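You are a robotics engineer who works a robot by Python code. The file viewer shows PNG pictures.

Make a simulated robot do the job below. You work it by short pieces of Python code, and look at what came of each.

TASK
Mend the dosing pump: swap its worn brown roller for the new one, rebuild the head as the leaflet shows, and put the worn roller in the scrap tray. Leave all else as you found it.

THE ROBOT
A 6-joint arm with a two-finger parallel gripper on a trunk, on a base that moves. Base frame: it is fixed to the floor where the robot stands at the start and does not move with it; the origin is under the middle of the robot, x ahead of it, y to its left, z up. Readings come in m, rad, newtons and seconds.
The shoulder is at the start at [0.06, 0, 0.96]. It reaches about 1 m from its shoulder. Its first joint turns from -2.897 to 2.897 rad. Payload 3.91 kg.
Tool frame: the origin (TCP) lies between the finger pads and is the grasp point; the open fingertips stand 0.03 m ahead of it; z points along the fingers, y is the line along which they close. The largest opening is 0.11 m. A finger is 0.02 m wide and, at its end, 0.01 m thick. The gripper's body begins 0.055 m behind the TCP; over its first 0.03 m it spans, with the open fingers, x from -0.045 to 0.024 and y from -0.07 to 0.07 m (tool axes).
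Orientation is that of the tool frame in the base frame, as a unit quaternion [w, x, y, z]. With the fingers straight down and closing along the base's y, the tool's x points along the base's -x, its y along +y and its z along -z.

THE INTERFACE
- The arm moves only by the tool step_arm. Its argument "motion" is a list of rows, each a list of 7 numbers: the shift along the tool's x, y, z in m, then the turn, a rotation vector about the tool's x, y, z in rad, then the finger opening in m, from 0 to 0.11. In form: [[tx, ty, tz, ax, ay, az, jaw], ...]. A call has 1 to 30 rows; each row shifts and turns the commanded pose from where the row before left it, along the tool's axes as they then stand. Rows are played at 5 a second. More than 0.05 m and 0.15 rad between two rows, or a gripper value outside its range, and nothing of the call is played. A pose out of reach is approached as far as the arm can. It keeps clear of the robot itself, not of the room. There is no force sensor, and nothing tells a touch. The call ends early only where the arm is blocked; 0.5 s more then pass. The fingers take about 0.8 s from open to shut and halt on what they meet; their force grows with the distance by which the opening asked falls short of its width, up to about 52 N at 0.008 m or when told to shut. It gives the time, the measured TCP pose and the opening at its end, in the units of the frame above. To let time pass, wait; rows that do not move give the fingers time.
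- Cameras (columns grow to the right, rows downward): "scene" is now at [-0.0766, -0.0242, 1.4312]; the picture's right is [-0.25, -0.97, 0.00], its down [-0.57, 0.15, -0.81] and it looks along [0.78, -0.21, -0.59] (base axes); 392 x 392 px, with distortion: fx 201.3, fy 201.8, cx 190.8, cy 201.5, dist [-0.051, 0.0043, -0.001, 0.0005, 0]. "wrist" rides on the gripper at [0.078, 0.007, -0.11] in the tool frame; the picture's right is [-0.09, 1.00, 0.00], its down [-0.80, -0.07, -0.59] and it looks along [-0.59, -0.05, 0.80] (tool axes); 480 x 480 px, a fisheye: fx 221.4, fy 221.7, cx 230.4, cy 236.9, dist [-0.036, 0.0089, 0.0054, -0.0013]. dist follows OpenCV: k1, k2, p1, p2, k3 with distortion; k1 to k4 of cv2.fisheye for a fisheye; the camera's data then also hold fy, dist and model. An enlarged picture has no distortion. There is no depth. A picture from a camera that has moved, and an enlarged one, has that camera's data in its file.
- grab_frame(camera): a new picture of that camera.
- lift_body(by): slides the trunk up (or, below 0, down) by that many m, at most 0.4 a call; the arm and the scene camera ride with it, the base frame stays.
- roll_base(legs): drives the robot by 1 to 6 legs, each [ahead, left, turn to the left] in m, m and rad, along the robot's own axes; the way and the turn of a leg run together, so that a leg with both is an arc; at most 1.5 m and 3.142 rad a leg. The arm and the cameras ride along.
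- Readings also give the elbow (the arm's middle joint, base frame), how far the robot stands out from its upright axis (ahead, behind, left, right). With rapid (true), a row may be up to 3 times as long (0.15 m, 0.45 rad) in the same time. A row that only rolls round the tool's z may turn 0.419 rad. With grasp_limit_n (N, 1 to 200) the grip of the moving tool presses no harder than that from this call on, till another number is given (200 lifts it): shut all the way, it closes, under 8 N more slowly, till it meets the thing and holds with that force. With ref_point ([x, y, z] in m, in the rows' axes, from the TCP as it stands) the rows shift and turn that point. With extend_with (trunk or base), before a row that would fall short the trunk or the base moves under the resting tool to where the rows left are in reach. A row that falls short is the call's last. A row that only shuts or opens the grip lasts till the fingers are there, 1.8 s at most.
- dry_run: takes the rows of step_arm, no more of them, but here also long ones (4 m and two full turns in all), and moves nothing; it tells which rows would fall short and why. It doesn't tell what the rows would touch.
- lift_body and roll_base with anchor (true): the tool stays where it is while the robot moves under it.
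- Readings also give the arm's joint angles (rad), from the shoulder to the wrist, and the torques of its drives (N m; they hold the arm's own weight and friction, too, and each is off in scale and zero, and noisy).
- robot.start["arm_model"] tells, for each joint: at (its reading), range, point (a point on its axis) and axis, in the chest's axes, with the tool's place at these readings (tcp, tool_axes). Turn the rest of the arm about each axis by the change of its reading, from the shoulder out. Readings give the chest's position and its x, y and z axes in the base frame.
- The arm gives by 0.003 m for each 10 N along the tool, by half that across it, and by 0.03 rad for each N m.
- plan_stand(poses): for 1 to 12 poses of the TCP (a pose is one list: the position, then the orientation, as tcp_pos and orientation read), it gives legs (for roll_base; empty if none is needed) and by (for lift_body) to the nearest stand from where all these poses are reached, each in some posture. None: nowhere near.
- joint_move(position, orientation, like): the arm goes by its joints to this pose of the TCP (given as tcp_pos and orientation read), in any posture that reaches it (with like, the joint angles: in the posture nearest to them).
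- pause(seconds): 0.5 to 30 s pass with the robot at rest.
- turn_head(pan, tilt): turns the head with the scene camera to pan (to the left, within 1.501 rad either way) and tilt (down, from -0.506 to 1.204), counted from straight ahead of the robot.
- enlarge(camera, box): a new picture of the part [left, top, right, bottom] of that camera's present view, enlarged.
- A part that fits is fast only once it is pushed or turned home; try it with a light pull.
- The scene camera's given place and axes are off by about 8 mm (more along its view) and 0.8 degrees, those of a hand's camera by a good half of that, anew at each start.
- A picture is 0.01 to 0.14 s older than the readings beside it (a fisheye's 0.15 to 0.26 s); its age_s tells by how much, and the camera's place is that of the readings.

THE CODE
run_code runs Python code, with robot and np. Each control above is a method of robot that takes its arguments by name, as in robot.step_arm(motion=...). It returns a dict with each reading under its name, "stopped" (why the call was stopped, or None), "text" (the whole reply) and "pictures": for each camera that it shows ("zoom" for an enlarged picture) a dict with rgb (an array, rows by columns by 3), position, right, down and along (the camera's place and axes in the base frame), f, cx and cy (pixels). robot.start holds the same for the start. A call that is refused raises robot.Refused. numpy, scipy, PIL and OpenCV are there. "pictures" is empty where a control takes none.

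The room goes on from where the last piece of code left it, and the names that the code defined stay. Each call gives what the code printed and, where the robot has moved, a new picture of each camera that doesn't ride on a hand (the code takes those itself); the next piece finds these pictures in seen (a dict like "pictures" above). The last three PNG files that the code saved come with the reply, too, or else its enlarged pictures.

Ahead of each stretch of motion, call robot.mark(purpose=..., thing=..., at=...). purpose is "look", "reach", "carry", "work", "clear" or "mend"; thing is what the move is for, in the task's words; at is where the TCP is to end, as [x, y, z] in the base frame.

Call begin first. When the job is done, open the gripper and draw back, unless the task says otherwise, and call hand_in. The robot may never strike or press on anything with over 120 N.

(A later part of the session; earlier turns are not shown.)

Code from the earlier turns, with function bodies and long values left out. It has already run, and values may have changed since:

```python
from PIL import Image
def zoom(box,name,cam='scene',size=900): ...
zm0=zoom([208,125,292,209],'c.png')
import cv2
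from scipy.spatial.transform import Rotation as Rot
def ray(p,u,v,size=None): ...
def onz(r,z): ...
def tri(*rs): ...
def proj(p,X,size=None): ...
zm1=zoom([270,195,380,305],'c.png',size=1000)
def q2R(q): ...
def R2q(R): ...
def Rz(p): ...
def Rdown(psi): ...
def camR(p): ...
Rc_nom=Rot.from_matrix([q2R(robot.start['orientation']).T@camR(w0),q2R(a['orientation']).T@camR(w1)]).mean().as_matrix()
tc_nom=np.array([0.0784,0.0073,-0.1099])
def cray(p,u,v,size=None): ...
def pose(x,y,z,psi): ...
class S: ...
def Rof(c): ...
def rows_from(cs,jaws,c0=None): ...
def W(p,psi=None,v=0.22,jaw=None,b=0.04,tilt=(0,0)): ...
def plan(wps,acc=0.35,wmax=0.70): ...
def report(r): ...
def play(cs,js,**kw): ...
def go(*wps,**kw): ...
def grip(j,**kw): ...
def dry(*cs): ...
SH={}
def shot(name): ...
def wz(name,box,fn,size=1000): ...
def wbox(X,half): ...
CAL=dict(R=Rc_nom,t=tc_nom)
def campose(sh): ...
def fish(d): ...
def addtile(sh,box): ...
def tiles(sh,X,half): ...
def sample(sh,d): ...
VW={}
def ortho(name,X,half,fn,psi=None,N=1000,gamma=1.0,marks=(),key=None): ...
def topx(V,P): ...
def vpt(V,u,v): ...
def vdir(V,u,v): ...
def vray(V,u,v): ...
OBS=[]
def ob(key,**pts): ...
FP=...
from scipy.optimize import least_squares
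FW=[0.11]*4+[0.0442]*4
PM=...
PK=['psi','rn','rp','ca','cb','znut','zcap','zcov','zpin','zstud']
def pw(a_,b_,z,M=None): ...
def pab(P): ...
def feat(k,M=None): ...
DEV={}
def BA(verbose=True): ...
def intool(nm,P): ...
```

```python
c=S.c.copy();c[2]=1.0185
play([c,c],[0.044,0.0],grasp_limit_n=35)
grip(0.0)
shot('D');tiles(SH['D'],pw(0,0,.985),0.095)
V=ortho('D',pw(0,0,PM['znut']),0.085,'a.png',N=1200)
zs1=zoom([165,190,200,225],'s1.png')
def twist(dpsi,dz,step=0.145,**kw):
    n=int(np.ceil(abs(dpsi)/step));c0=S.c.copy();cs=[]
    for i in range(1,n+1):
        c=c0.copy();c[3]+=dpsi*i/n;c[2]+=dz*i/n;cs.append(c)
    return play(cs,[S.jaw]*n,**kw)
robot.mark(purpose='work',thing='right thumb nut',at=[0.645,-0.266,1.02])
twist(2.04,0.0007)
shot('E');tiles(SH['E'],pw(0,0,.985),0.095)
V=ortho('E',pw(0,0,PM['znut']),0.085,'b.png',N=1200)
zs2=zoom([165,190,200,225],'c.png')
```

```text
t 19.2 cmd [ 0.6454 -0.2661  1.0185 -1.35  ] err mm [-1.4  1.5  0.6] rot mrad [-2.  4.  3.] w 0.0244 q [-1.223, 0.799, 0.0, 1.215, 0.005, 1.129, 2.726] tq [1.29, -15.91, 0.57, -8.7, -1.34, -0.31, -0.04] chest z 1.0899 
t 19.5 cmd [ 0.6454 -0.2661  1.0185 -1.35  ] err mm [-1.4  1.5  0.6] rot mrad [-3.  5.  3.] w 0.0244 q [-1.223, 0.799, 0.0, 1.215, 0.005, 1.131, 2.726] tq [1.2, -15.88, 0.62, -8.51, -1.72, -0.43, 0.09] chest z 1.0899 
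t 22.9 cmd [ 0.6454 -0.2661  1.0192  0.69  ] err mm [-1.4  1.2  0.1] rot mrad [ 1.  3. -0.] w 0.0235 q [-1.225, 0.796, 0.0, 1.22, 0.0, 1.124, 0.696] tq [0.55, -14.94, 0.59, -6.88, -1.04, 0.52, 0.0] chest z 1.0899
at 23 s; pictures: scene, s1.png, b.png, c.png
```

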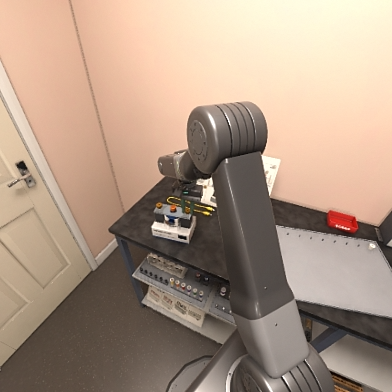

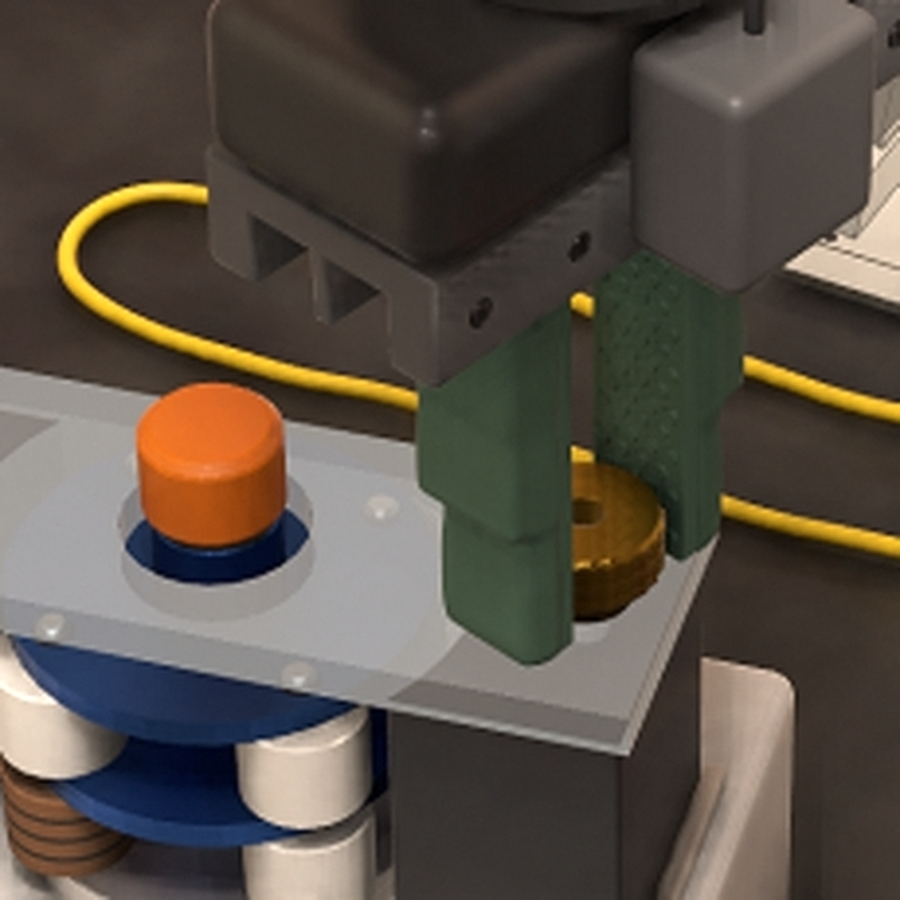

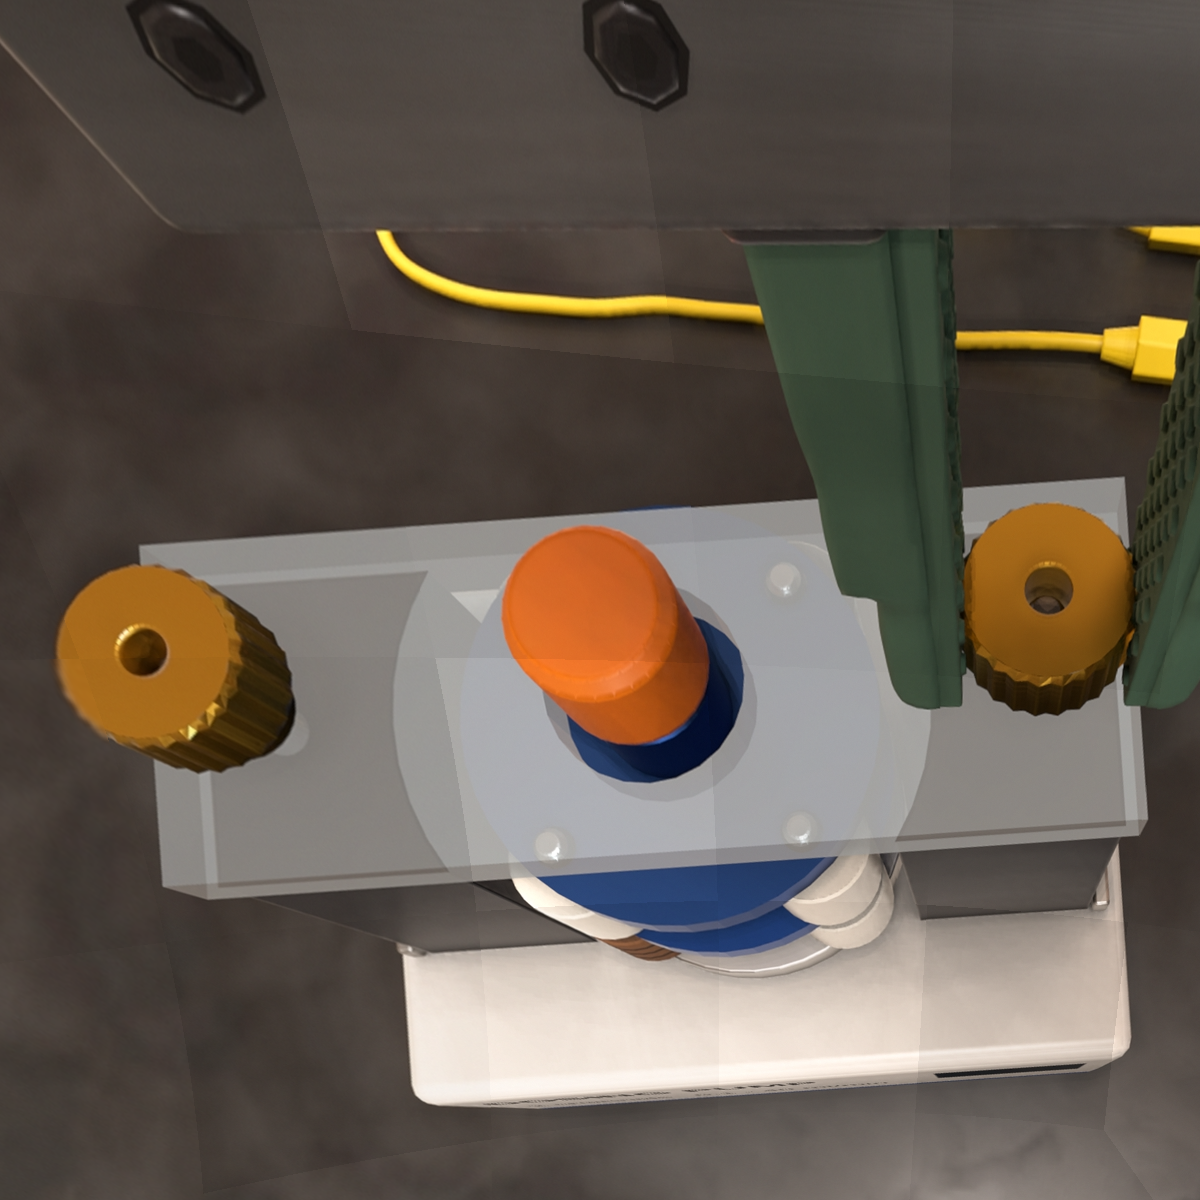

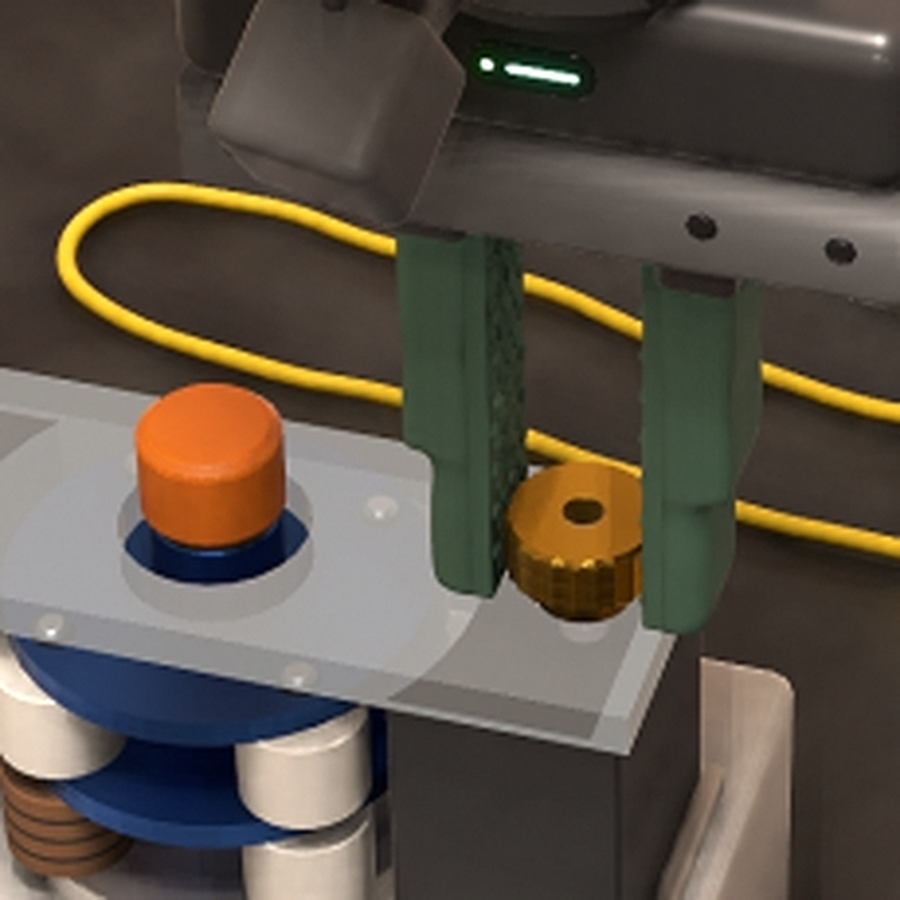

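```python
p=shot('E');print(p['age_s']);tiles(SH['E'],pw(0,0,.985),0.095)
V=ortho('E',pw(0,0,PM['znut']),0.085,'a.png',N=1200)
V1=ortho('D',feat('nutR'),0.025,None,psi=-1.35,N=600,key='t1');V2=ortho('E',feat('nutR'),0.025,None,psi=0.69,N=600,key='t2')
Image.fromarray(np.hstack([V1['im'],V2['im']])).save('b.png')
Image.fromarray(np.hstack([cv2.resize(z['rgb'][180:290,200:310],(660,660),interpolation=cv2.INTER_CUBIC) for z in (zs1,zs2)])).save('c.png')
```

```text
0.219
at 23 s; pictures: a.png, b.png, c.png
```

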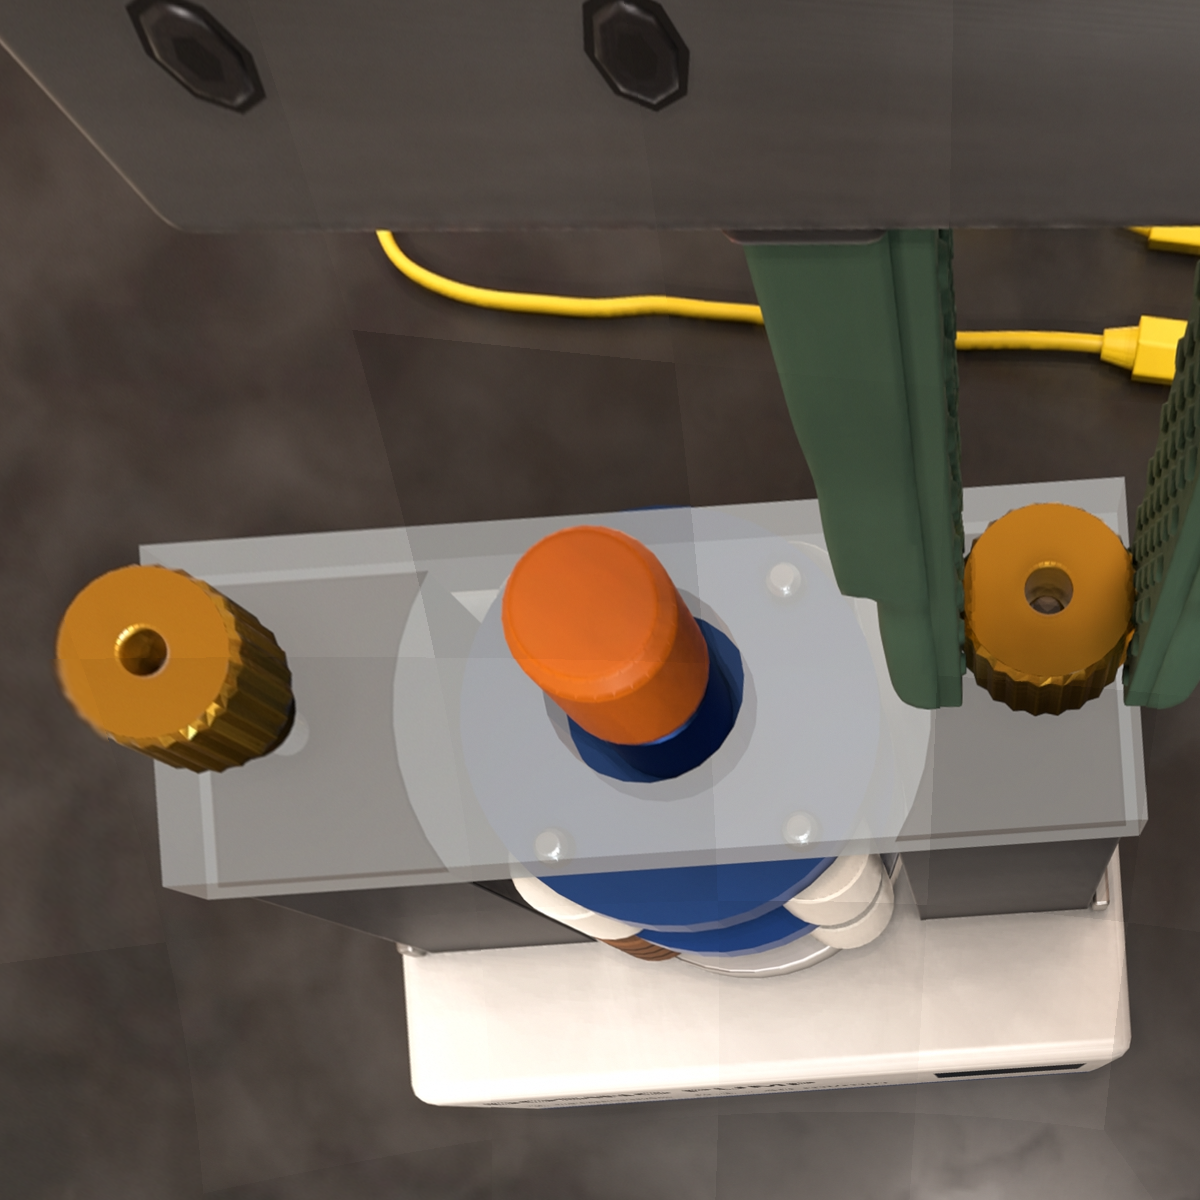

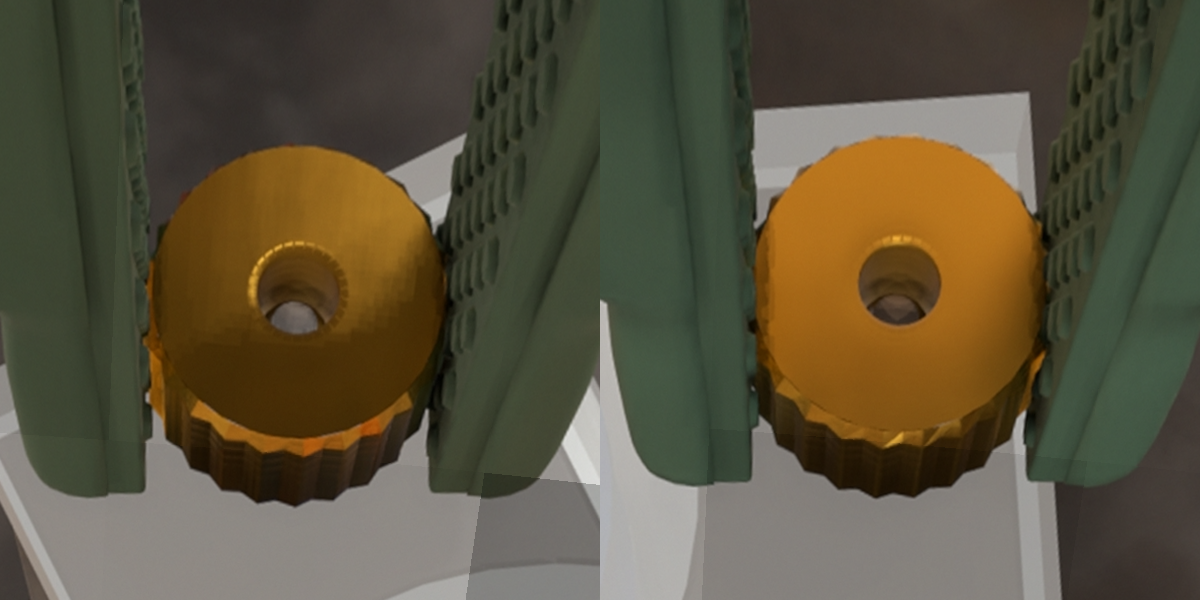

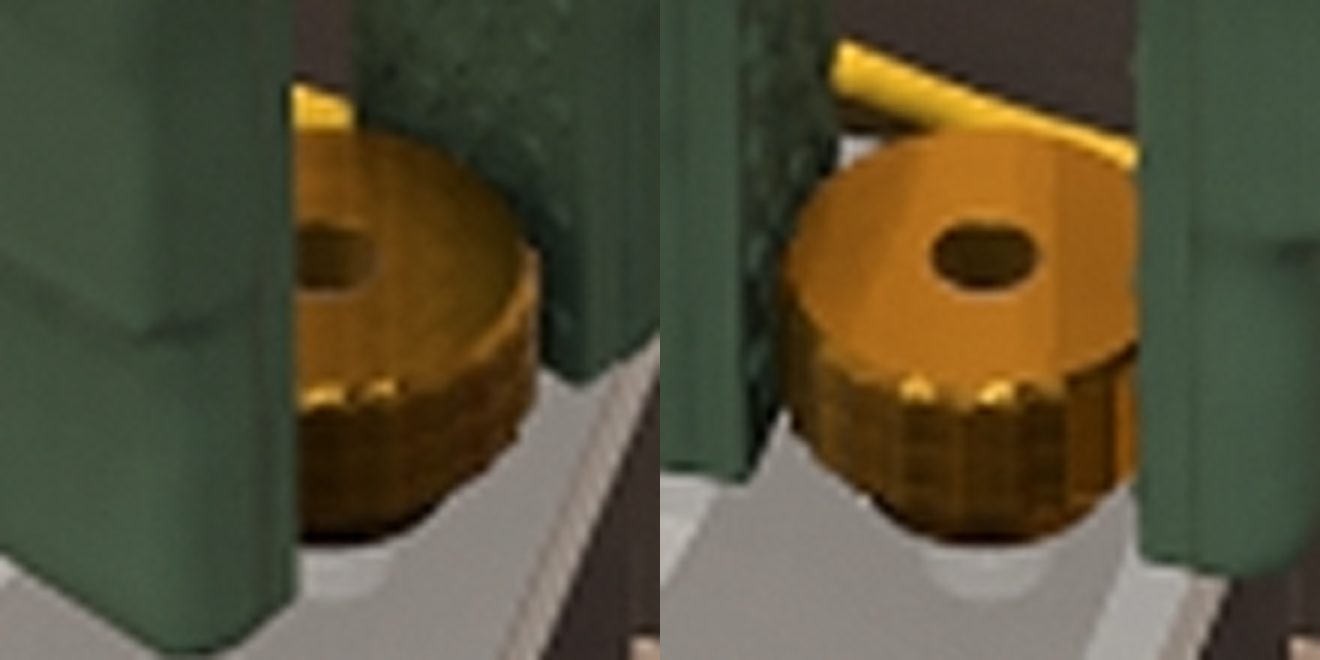

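```python
def settle(): 
    r=robot.pause(seconds=0.5);S.last=r;S.log.append((S.c.copy(),{k:v for k,v in r.items() if k not in('pictures','text')}));return r
c=S.c.copy();c[2]+=0.003
play([c],[0.0]);report(settle())
p=shot('F');tiles(SH['F'],pw(0,0,.985),0.095)
V=ortho('F',pw(0,0,PM['znut']),0.085,'a.png',N=1200)
zs3=zoom([165,190,200,225],'c.png')
Image.fromarray(np.hstack([cv2.resize(z['rgb'][180:290,200:310],(660,660),interpolation=cv2.INTER_CUBIC) for z in (zs2,zs3)])).save('c.png')
```

```text
t 23.2 cmd [ 0.6454 -0.2661  1.0222  0.69  ] err mm [-1.4  1.2 -2.9] rot mrad [-3.  1. -2.] w 0.0235 q [-1.225, 0.794, 0.0, 1.222, 0.0, 1.124, 0.696] tq [-0.87, -17.69, 0.66, -9.18, -1.04, 0.04, -0.03] chest z 1.0897 
t 23.7 cmd [ 0.6454 -0.2661  1.0222  0.69  ] err mm [-1.4  1.2 -2.9] rot mrad [-3.  1. -2.] w 0.0235 q [-1.225, 0.794, 0.0, 1.222, 0.002, 1.124, 0.698] tq [-1.0, -18.21, 0.42, -9.94, -1.13, -0.28, -0.05] chest z 1.0898
at 24 s; pictures: scene, a.png, c.png
```

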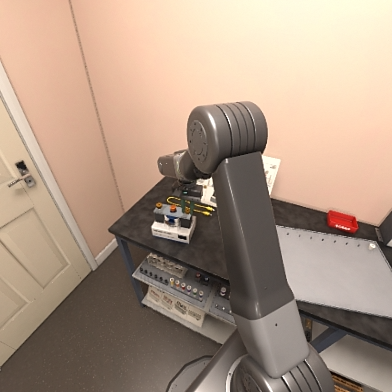

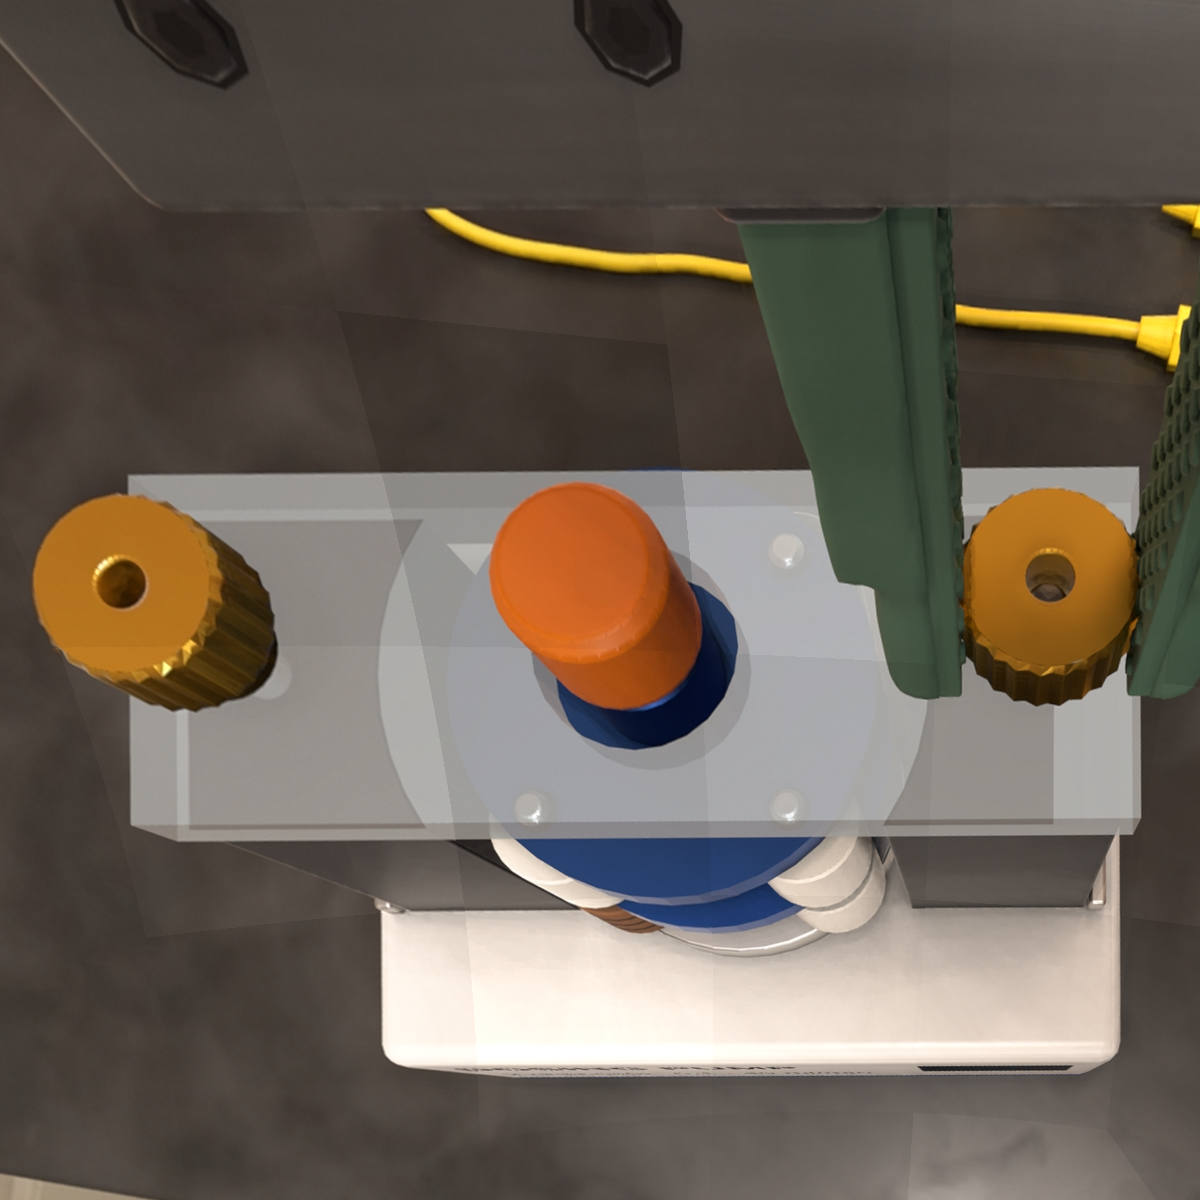

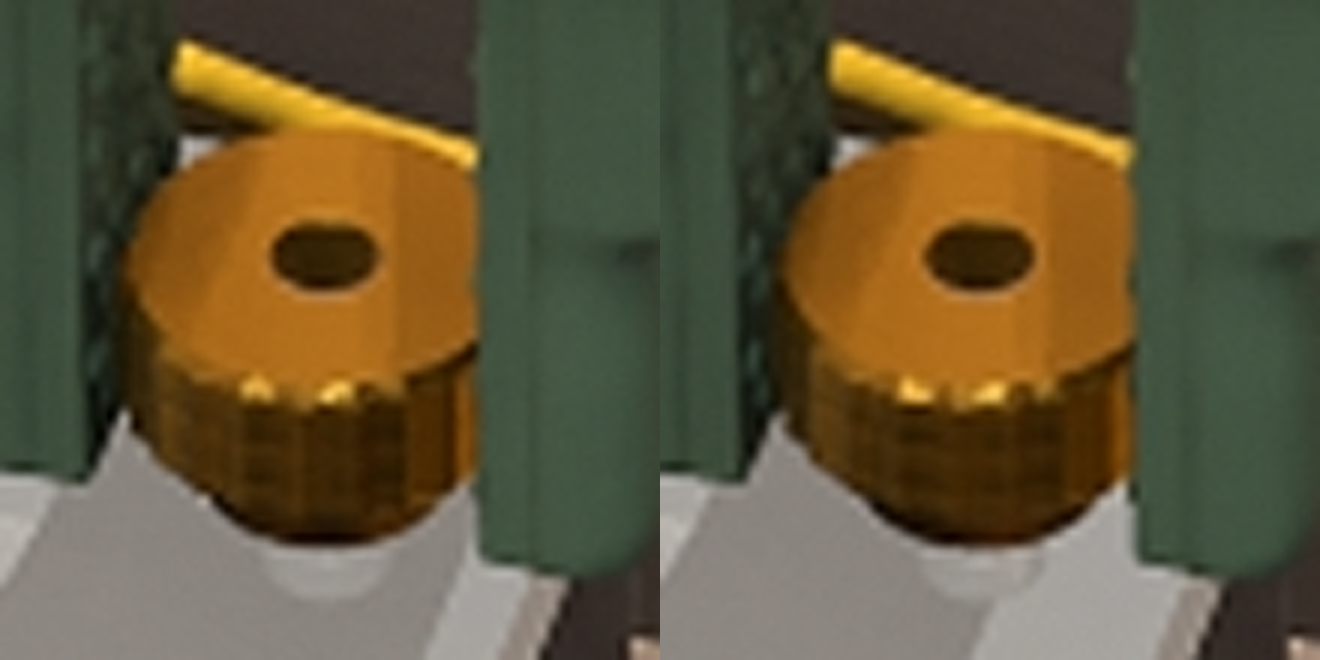

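```python
def toolview(name,zt,half=0.02,N=600,fn=None,gamma=1,marks=(),key=None):
    c=SH[name]['c']
    return ortho(name,c[:3]-[0,0,zt],half,fn,psi=c[3],N=N,key=key or name+'t',gamma=gamma,marks=marks)
Image.fromarray(np.hstack([toolview(n,0.018,gamma=0.6)['im'] for n in 'DEF'])).save('a.png')
```

```text
at 24 s; pictures: a.png
```

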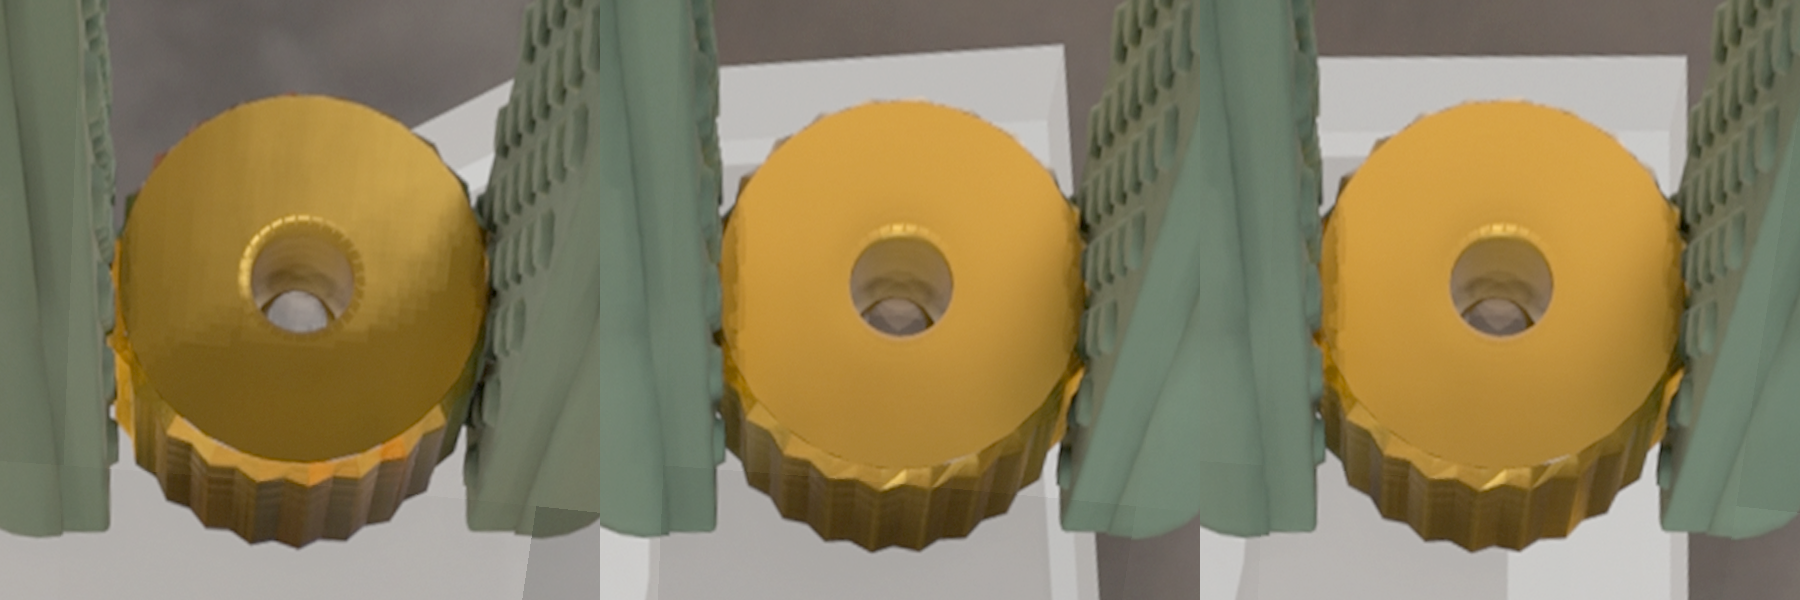

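```python
def roll(dpsi,step=0.40):
    n=int(np.ceil(abs(dpsi)/step));c0=S.c.copy();cs=[]
    for i in range(1,n+1):
        c=c0.copy();c[3]+=dpsi*i/n;cs.append(c)
    rows=[[0,0,0,0,0,-dpsi/n,S.jaw]]*n
    r=robot.step_arm(motion=rows);S.c=cs[-1];S.last=r;report(r);return r
roll(3.6);report(settle())
p=shot('G');tiles(SH['G'],pw(0,0,.985),0.095)
V=ortho('G',pw(0,0,PM['znut']),0.085,'a.png',N=1200)
zs4=zoom([165,190,200,225],'c.png')
Image.fromarray(np.hstack([cv2.resize(z['rgb'][180:290,200:310],(660,660),interpolation=cv2.INTER_CUBIC) for z in (zs3,zs4)])).save('c.png')
```

```text
t 25.9 cmd [ 0.6454 -0.2661  1.0222  4.29  ] err mm [-0.8 -0.1 -1.6] rot mrad [-4. -0. -1.] w 0.0235 q [-1.225, 0.796, 0.0, 1.218, -0.002, 1.129, -2.902] tq [-0.06, -18.55, 0.65, -10.99, -1.83, -0.71, -0.04] chest z 1.0899 
t 26.4 cmd [ 0.6454 -0.2661  1.0222  4.29  ] err mm [-0.8 -0.1 -1.6] rot mrad [-4. -0. -1.] w 0.0235 q [-1.225, 0.796, 0.0, 1.22, -0.002, 1.129, -2.902] tq [0.36, -18.49, 0.53, -11.07, -1.8, -0.9, -0.02] chest z 1.0899
at 26 s; pictures: scene, a.png, c.png
```

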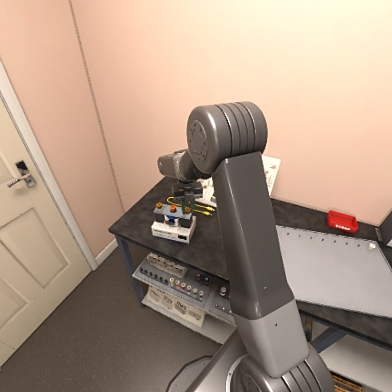

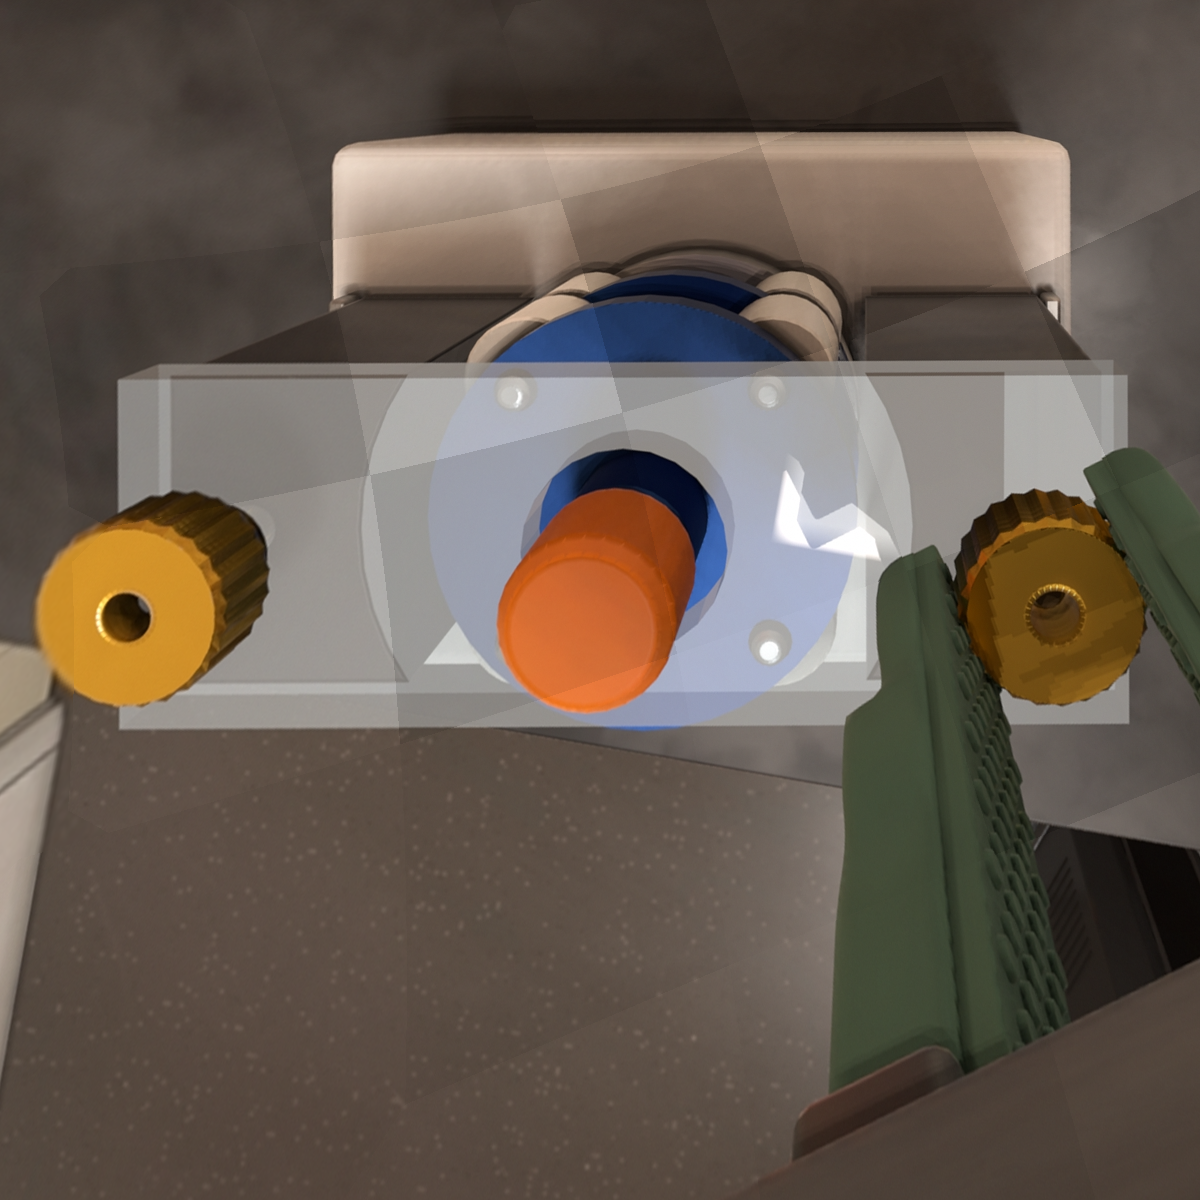

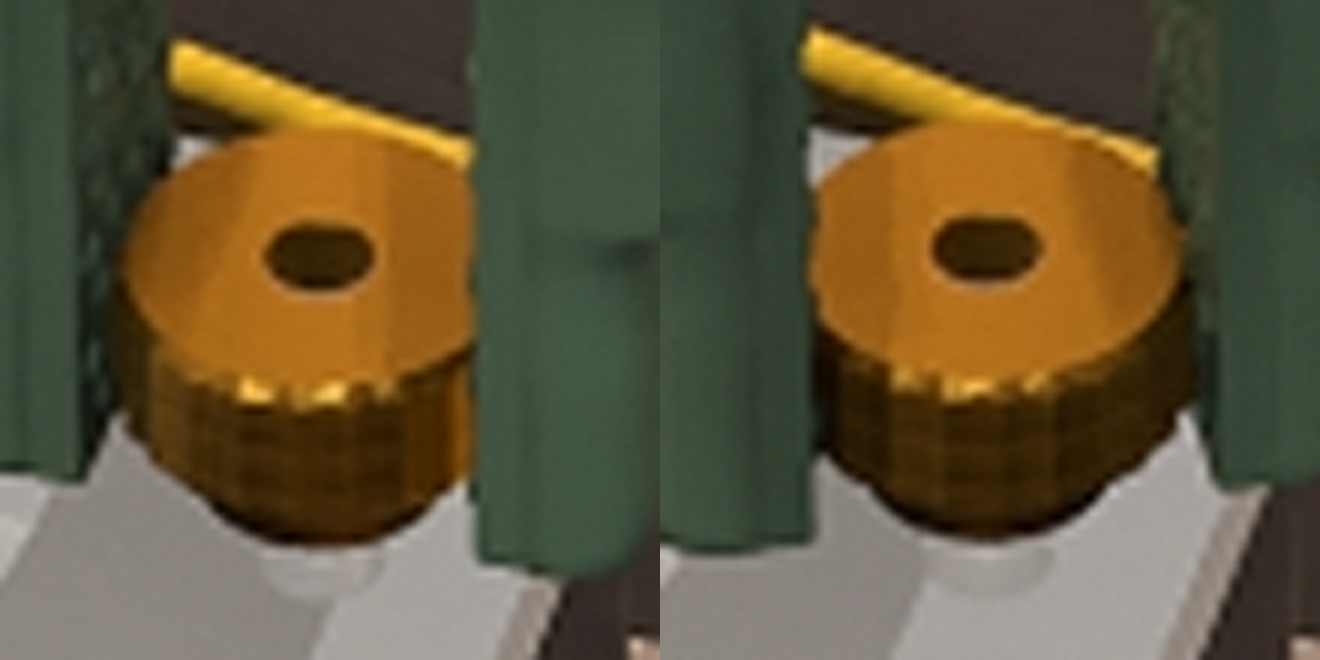

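```python
V=ortho('F',pw(0,0,PM['znut']),0.085,None,N=1200)
ob('F',nutL=(121,581),cap=(580,572),cBL=(129,475),cBR=(1139,467),cFL=(131,824),pBR=(787,549),pFL=(529,806),pFR=(787,805))
ob('G',nutL=(125,617),cap=(585,627),cBL=(118,380),cBR=(1128,375),cFL=(120,729),cFR=(1129,723),pBL=(513,395),pBR=(767,395),pFR=(769,650))
dF=vdir(VW['F'],1050,575);dG=vdir(VW['G'],1055,614)
for n in 'ABFG': SH[n]['sig']=3
SH['C']['sig']=2
SH['F']['c'][2]=1.0190;SH['G']['c'][2]=1.0195
BA()
def truecam(nm):
    c=SH[nm]['c'];dv=DEV[nm];Rt=Rot.from_rotvec(dv[3:]).as_matrix()@Rof(c);return c[:3]+dv[:3]+Rt@CAL['t'],Rt@CAL['R']
for nm,d in (('F',dF),('G',dG)):
    o,R=truecam(nm);print(nm,tri((o,R@d),(feat('nutR'),np.array([0,0,1.]))),intool(nm,feat('nutR')))
Image.fromarray(np.hstack([toolview(n,0.018,gamma=0.6)['im'] for n in 'DFG'])).save('a.png')
```

```text
cost 22.1 cam t [ 0.0745  0.0088 -0.106 ] rot [ 0.0015  0.0017 -0.0025] sd [0.0005 0.0005 0.0007 0.0027 0.0029 0.0025] fing [0.001  0.0097]
{'C': array([ 0.6052, -0.2177]), 'psi': np.float64(0.689), 'rn': np.float64(0.063), 'rp': np.float64(0.0212), 'ca': np.float64(0.078), 'cb': np.float64(0.027), 'znut': np.float64(1.002), 'zcap': np.float64(1.0041), 'zcov': np.float64(0.9849), 'zpin': np.float64(0.9753), 'zstud': np.float64(1.004)} sd [0.0007 0.0007 0.0035 0.0007 0.0002 0.0008 0.0003 0.0016 0.0016 0.0018 0.0019 0.02  ]
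A [-1.3  0.3 -1.5 -2.7  3.1 -0.4]
B [ 0.7  0.  -0.   1.3 -2.1  6.3]
C [ 0.4 -0.   1.9  0.4 -1.  -0.5]
F [-0.1  0.  -0.9 -0.8 -0.3 -2.7]
G [-0.2 -0.3 -0.9 -1.3  0.3 -0.6]
worst [('A', 'pFL', 0.31), ('C', 'nutL', 0.28), ('B', 'pBR', 0.26), ('A', 'nutL', 0.26)]
F (array([ 0.6452, -0.2662,  1.0023]), [0.0001, 0.0001]) [ 0.0001 -0.0002  0.0161]
G (array([ 0.6453, -0.2663,  1.0021]), [0.0, 0.0]) [0.0001 0.0001 0.0166]
at 26 s; pictures: a.png
```

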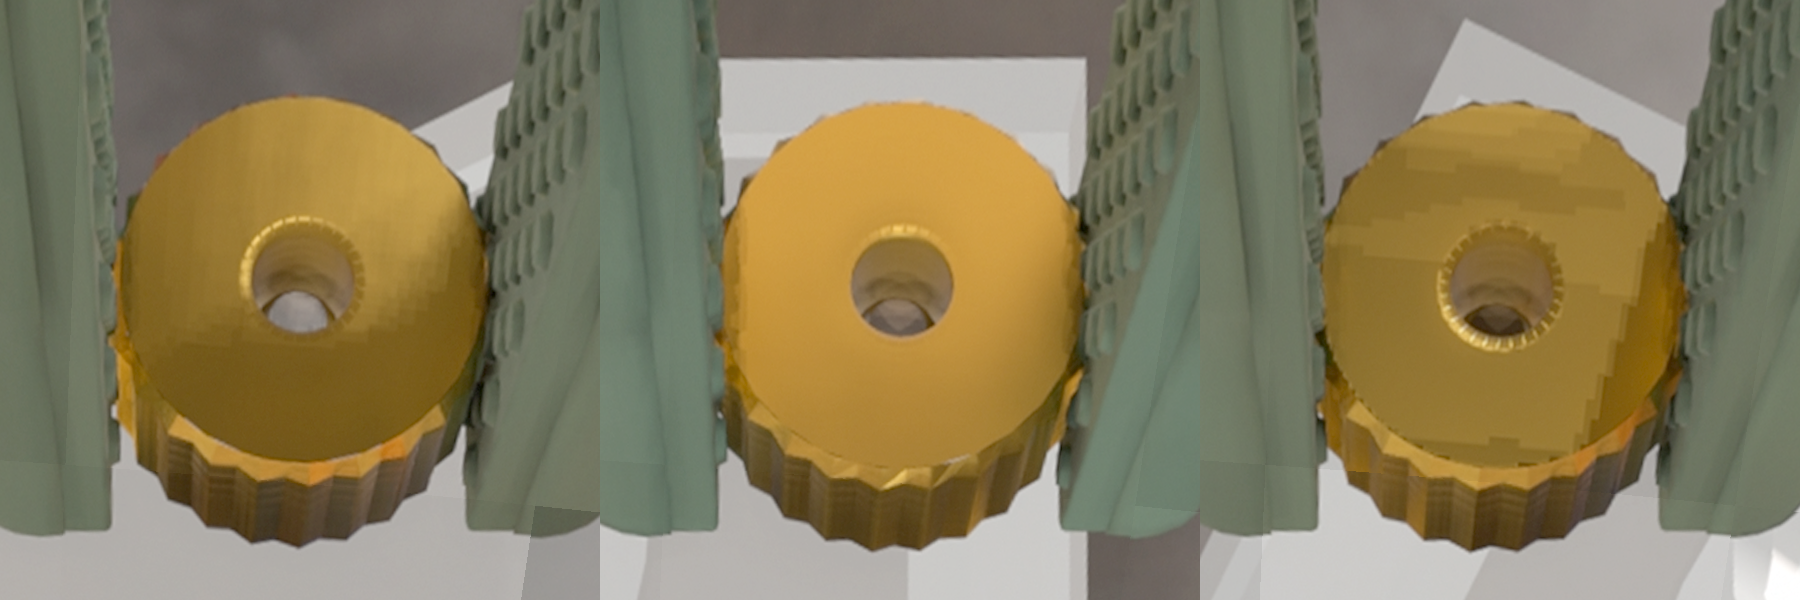

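```python
def rawrows(rows,**kw):
    # rows with only z shift / roll / jaw (tool upright): (dz_up, dpsi, jaw)
    r=robot.step_arm(motion=[[0,0,-dz,0,0,-dp,j] for dz,dp,j in rows],**kw)
    for dz,dp,j in rows: S.c[2]+=dz;S.c[3]+=dp;S.jaw=j
    S.last=r
    if r['stopped']: report(r);print(r['text']);raise RuntimeError('stopped')
    return r
def rollrows(d,j):
    n=int(np.ceil(abs(d)/0.418));return [(0,d/n,j)]*n
def unscrew_stroke(zg,lo,hi,pull=0.0035,op=0.035):
    rawrows([(0,0,op)]+[(zg-S.c[2],0,op)]+rollrows(lo-S.c[3],op)+[(0,0,0.0)])
    r=rawrows([(pull,0,0.0)]+rollrows(hi-lo,0.0));report(r)
def sceneNut(box=[165,190,200,225]):
    return robot.enlarge(camera='scene',box=box)['pictures']['zoom']
unscrew_stroke(1.0192,-1.53,4.31);report(settle())
p=shot('H');tiles(SH['H'],feat('nutR'),0.025)
Image.fromarray(np.hstack([toolview(n,0.018,gamma=0.6)['im'] for n in 'GH'])).save('a.png')
zs5=sceneNut()
Image.fromarray(np.hstack([cv2.resize(z['rgb'][180:290,200:310],(660,660),interpolation=cv2.INTER_CUBIC) for z in (zs4,zs5)])).save('c.png')
```

```text
t 35.1 cmd [ 0.6454 -0.2661  1.0227  4.31  ] err mm [ 0.  -0.4 -2.4] rot mrad [-6. -2.  5.] w 0.025 q [-1.225, 0.796, 0.0, 1.216, -0.002, 1.131, -2.929] tq [-0.9, -18.97, 0.56, -11.23, -1.57, -1.06, -0.03] chest z 1.0886 
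t 35.6 cmd [ 0.6454 -0.2661  1.0227  4.31  ] err mm [ 0.  -0.4 -2.4] rot mrad [-4. -1.  5.] w 0.0249 q [-1.225, 0.796, 0.0, 1.216, -0.002, 1.131, -2.929] tq [-0.43, -18.43, 0.27, -11.6, -1.46, -0.89, -0.07] chest z 1.0887
at 36 s; pictures: scene, a.png, c.png
```

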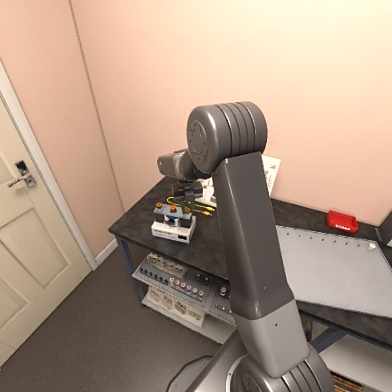

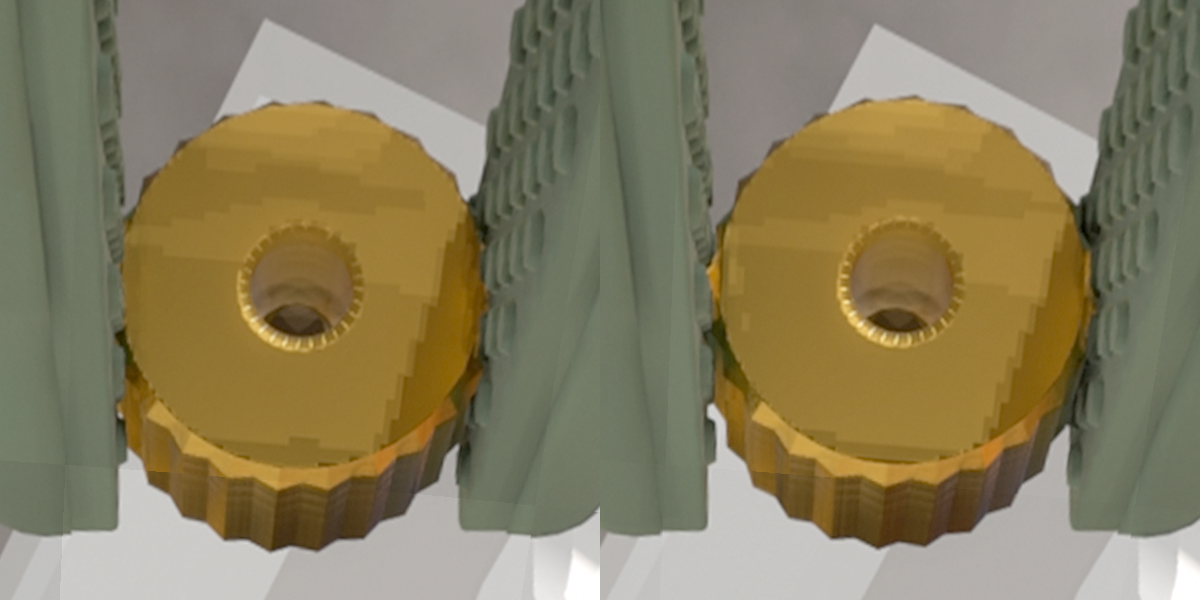

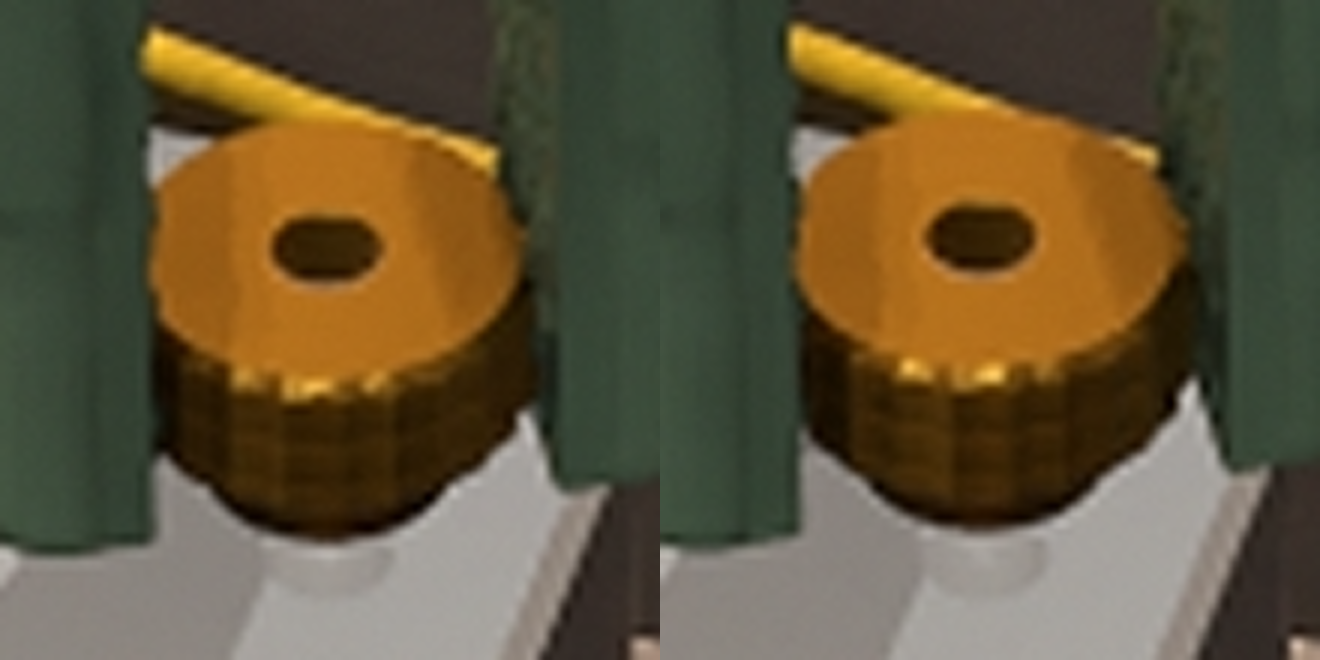

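```python
def pulled():
    t=S.last['joint torques'];return t[1]+t[3]
nR=2;crops=[zs5]
for k in range(3):
    unscrew_stroke(1.0185+0.00093*nR,-1.53,4.31);nR+=1
    crops.append(sceneNut());print(nR,pulled())
    if pulled()>-26.8: break
Image.fromarray(np.hstack([cv2.resize(z['rgb'][170:290,200:310],(440,480),interpolation=cv2.INTER_CUBIC) for z in crops])).save('c.png')
```

```text
t 43.8 cmd [ 0.6454 -0.2661  1.0239  4.31  ] err mm [-1.   0.7 -1.4] rot mrad [-1. -3. -2.] w 0.0234 q [-1.225, 0.792, 0.0, 1.222, -0.002, 1.124, -2.923] tq [1.43, -18.79, 0.45, -10.06, -1.94, 0.16, -0.03] chest z 1.0887 
3 -28.85
t 52.3 cmd [ 0.6454 -0.2661  1.0248  4.31  ] err mm [ 0.   1.8 -0.4] rot mrad [-2. -4. -1.] w 0.025 q [-1.225, 0.792, 0.0, 1.211, -0.003, 1.138, -2.922] tq [-0.18, -15.3, 0.51, -8.25, -0.95, -0.17, 0.03] chest z 1.0887 
4 -23.55
at 52 s; pictures: scene, c.png
```

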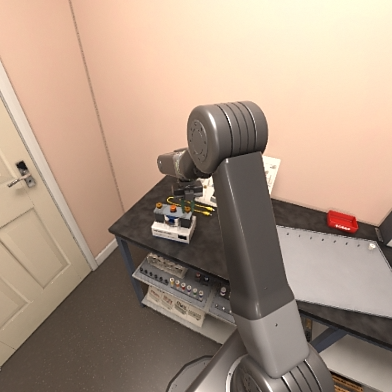

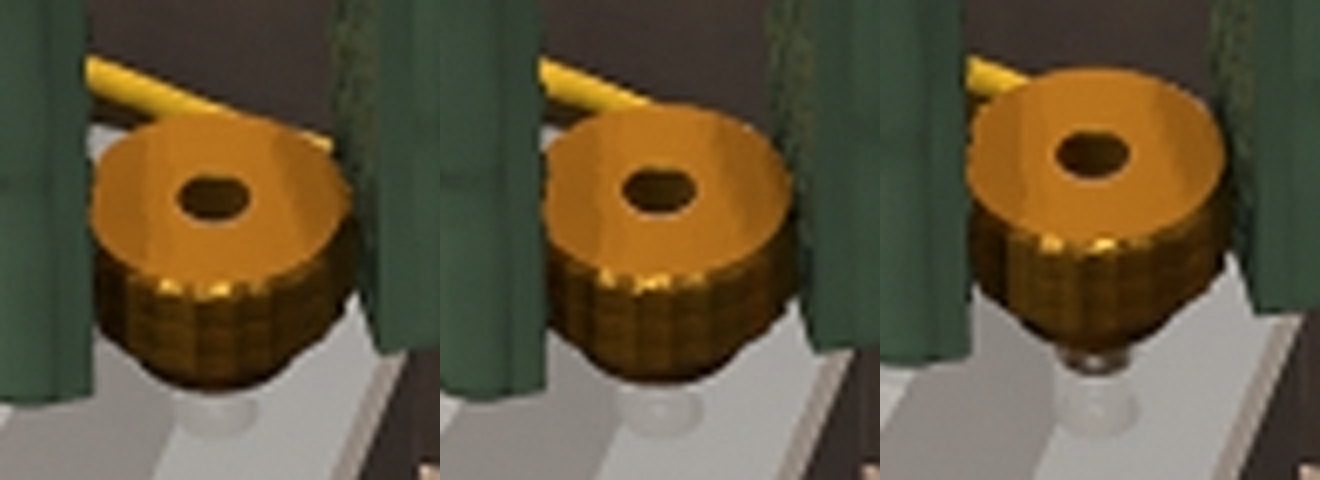

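```python
TA=np.array([0.664,-0.748]);TB=np.array([0.748,0.664]);T0=np.array([0.747,-0.699]);TPSI=0.726
def tp(a_,b_,z): return np.array([*(T0+a_*TA+b_*TB),z])
print('peg base',tri(ray(zm0,178,425,900),ray(zm1,148,349,1000)),tri(ray(zm0,367,271,900),ray(zm1,773,455,1000)))
PLACE={}
dst=tp(.05,.245,0.925)
robot.mark(purpose='carry',thing='right thumb nut',at=[float(dst[0]),float(dst[1]),0.897])
p0=S.c[:3].copy()
go(W(p0+[0,0,.018],v=0.05,b=0.004),W(p0+[0,0,.045],v=.15,b=.025),W([dst[0],dst[1],1.02],1.55,b=.07),W(dst,1.45,v=.15));settle()
p=shot('I');tiles(p,tp(.06,.25,.865),0.085)
V=ortho('I',tp(.06,.25,.863),0.085,'a.png',psi=TPSI,N=1200)
```

```text
peg base (array([ 1.009 , -0.5343,  0.871 ]), [0.0002, 0.0002]) (array([ 1.2085, -0.76  ,  0.8703]), [0.0003, 0.0003])
t 58.6 cmd [ 0.9635 -0.5737  0.925   1.45  ] err mm [-1.  -0.4 -0.9] rot mrad [0. 0. 5.] w 0.025 q [-0.428, 0.883, 0.0, 1.391, 0.0, 0.866, -0.864] tq [-0.41, -16.19, 0.13, -5.91, -0.86, -0.01, 0.05] chest z 1.0901
at 59 s; pictures: scene, a.png
```

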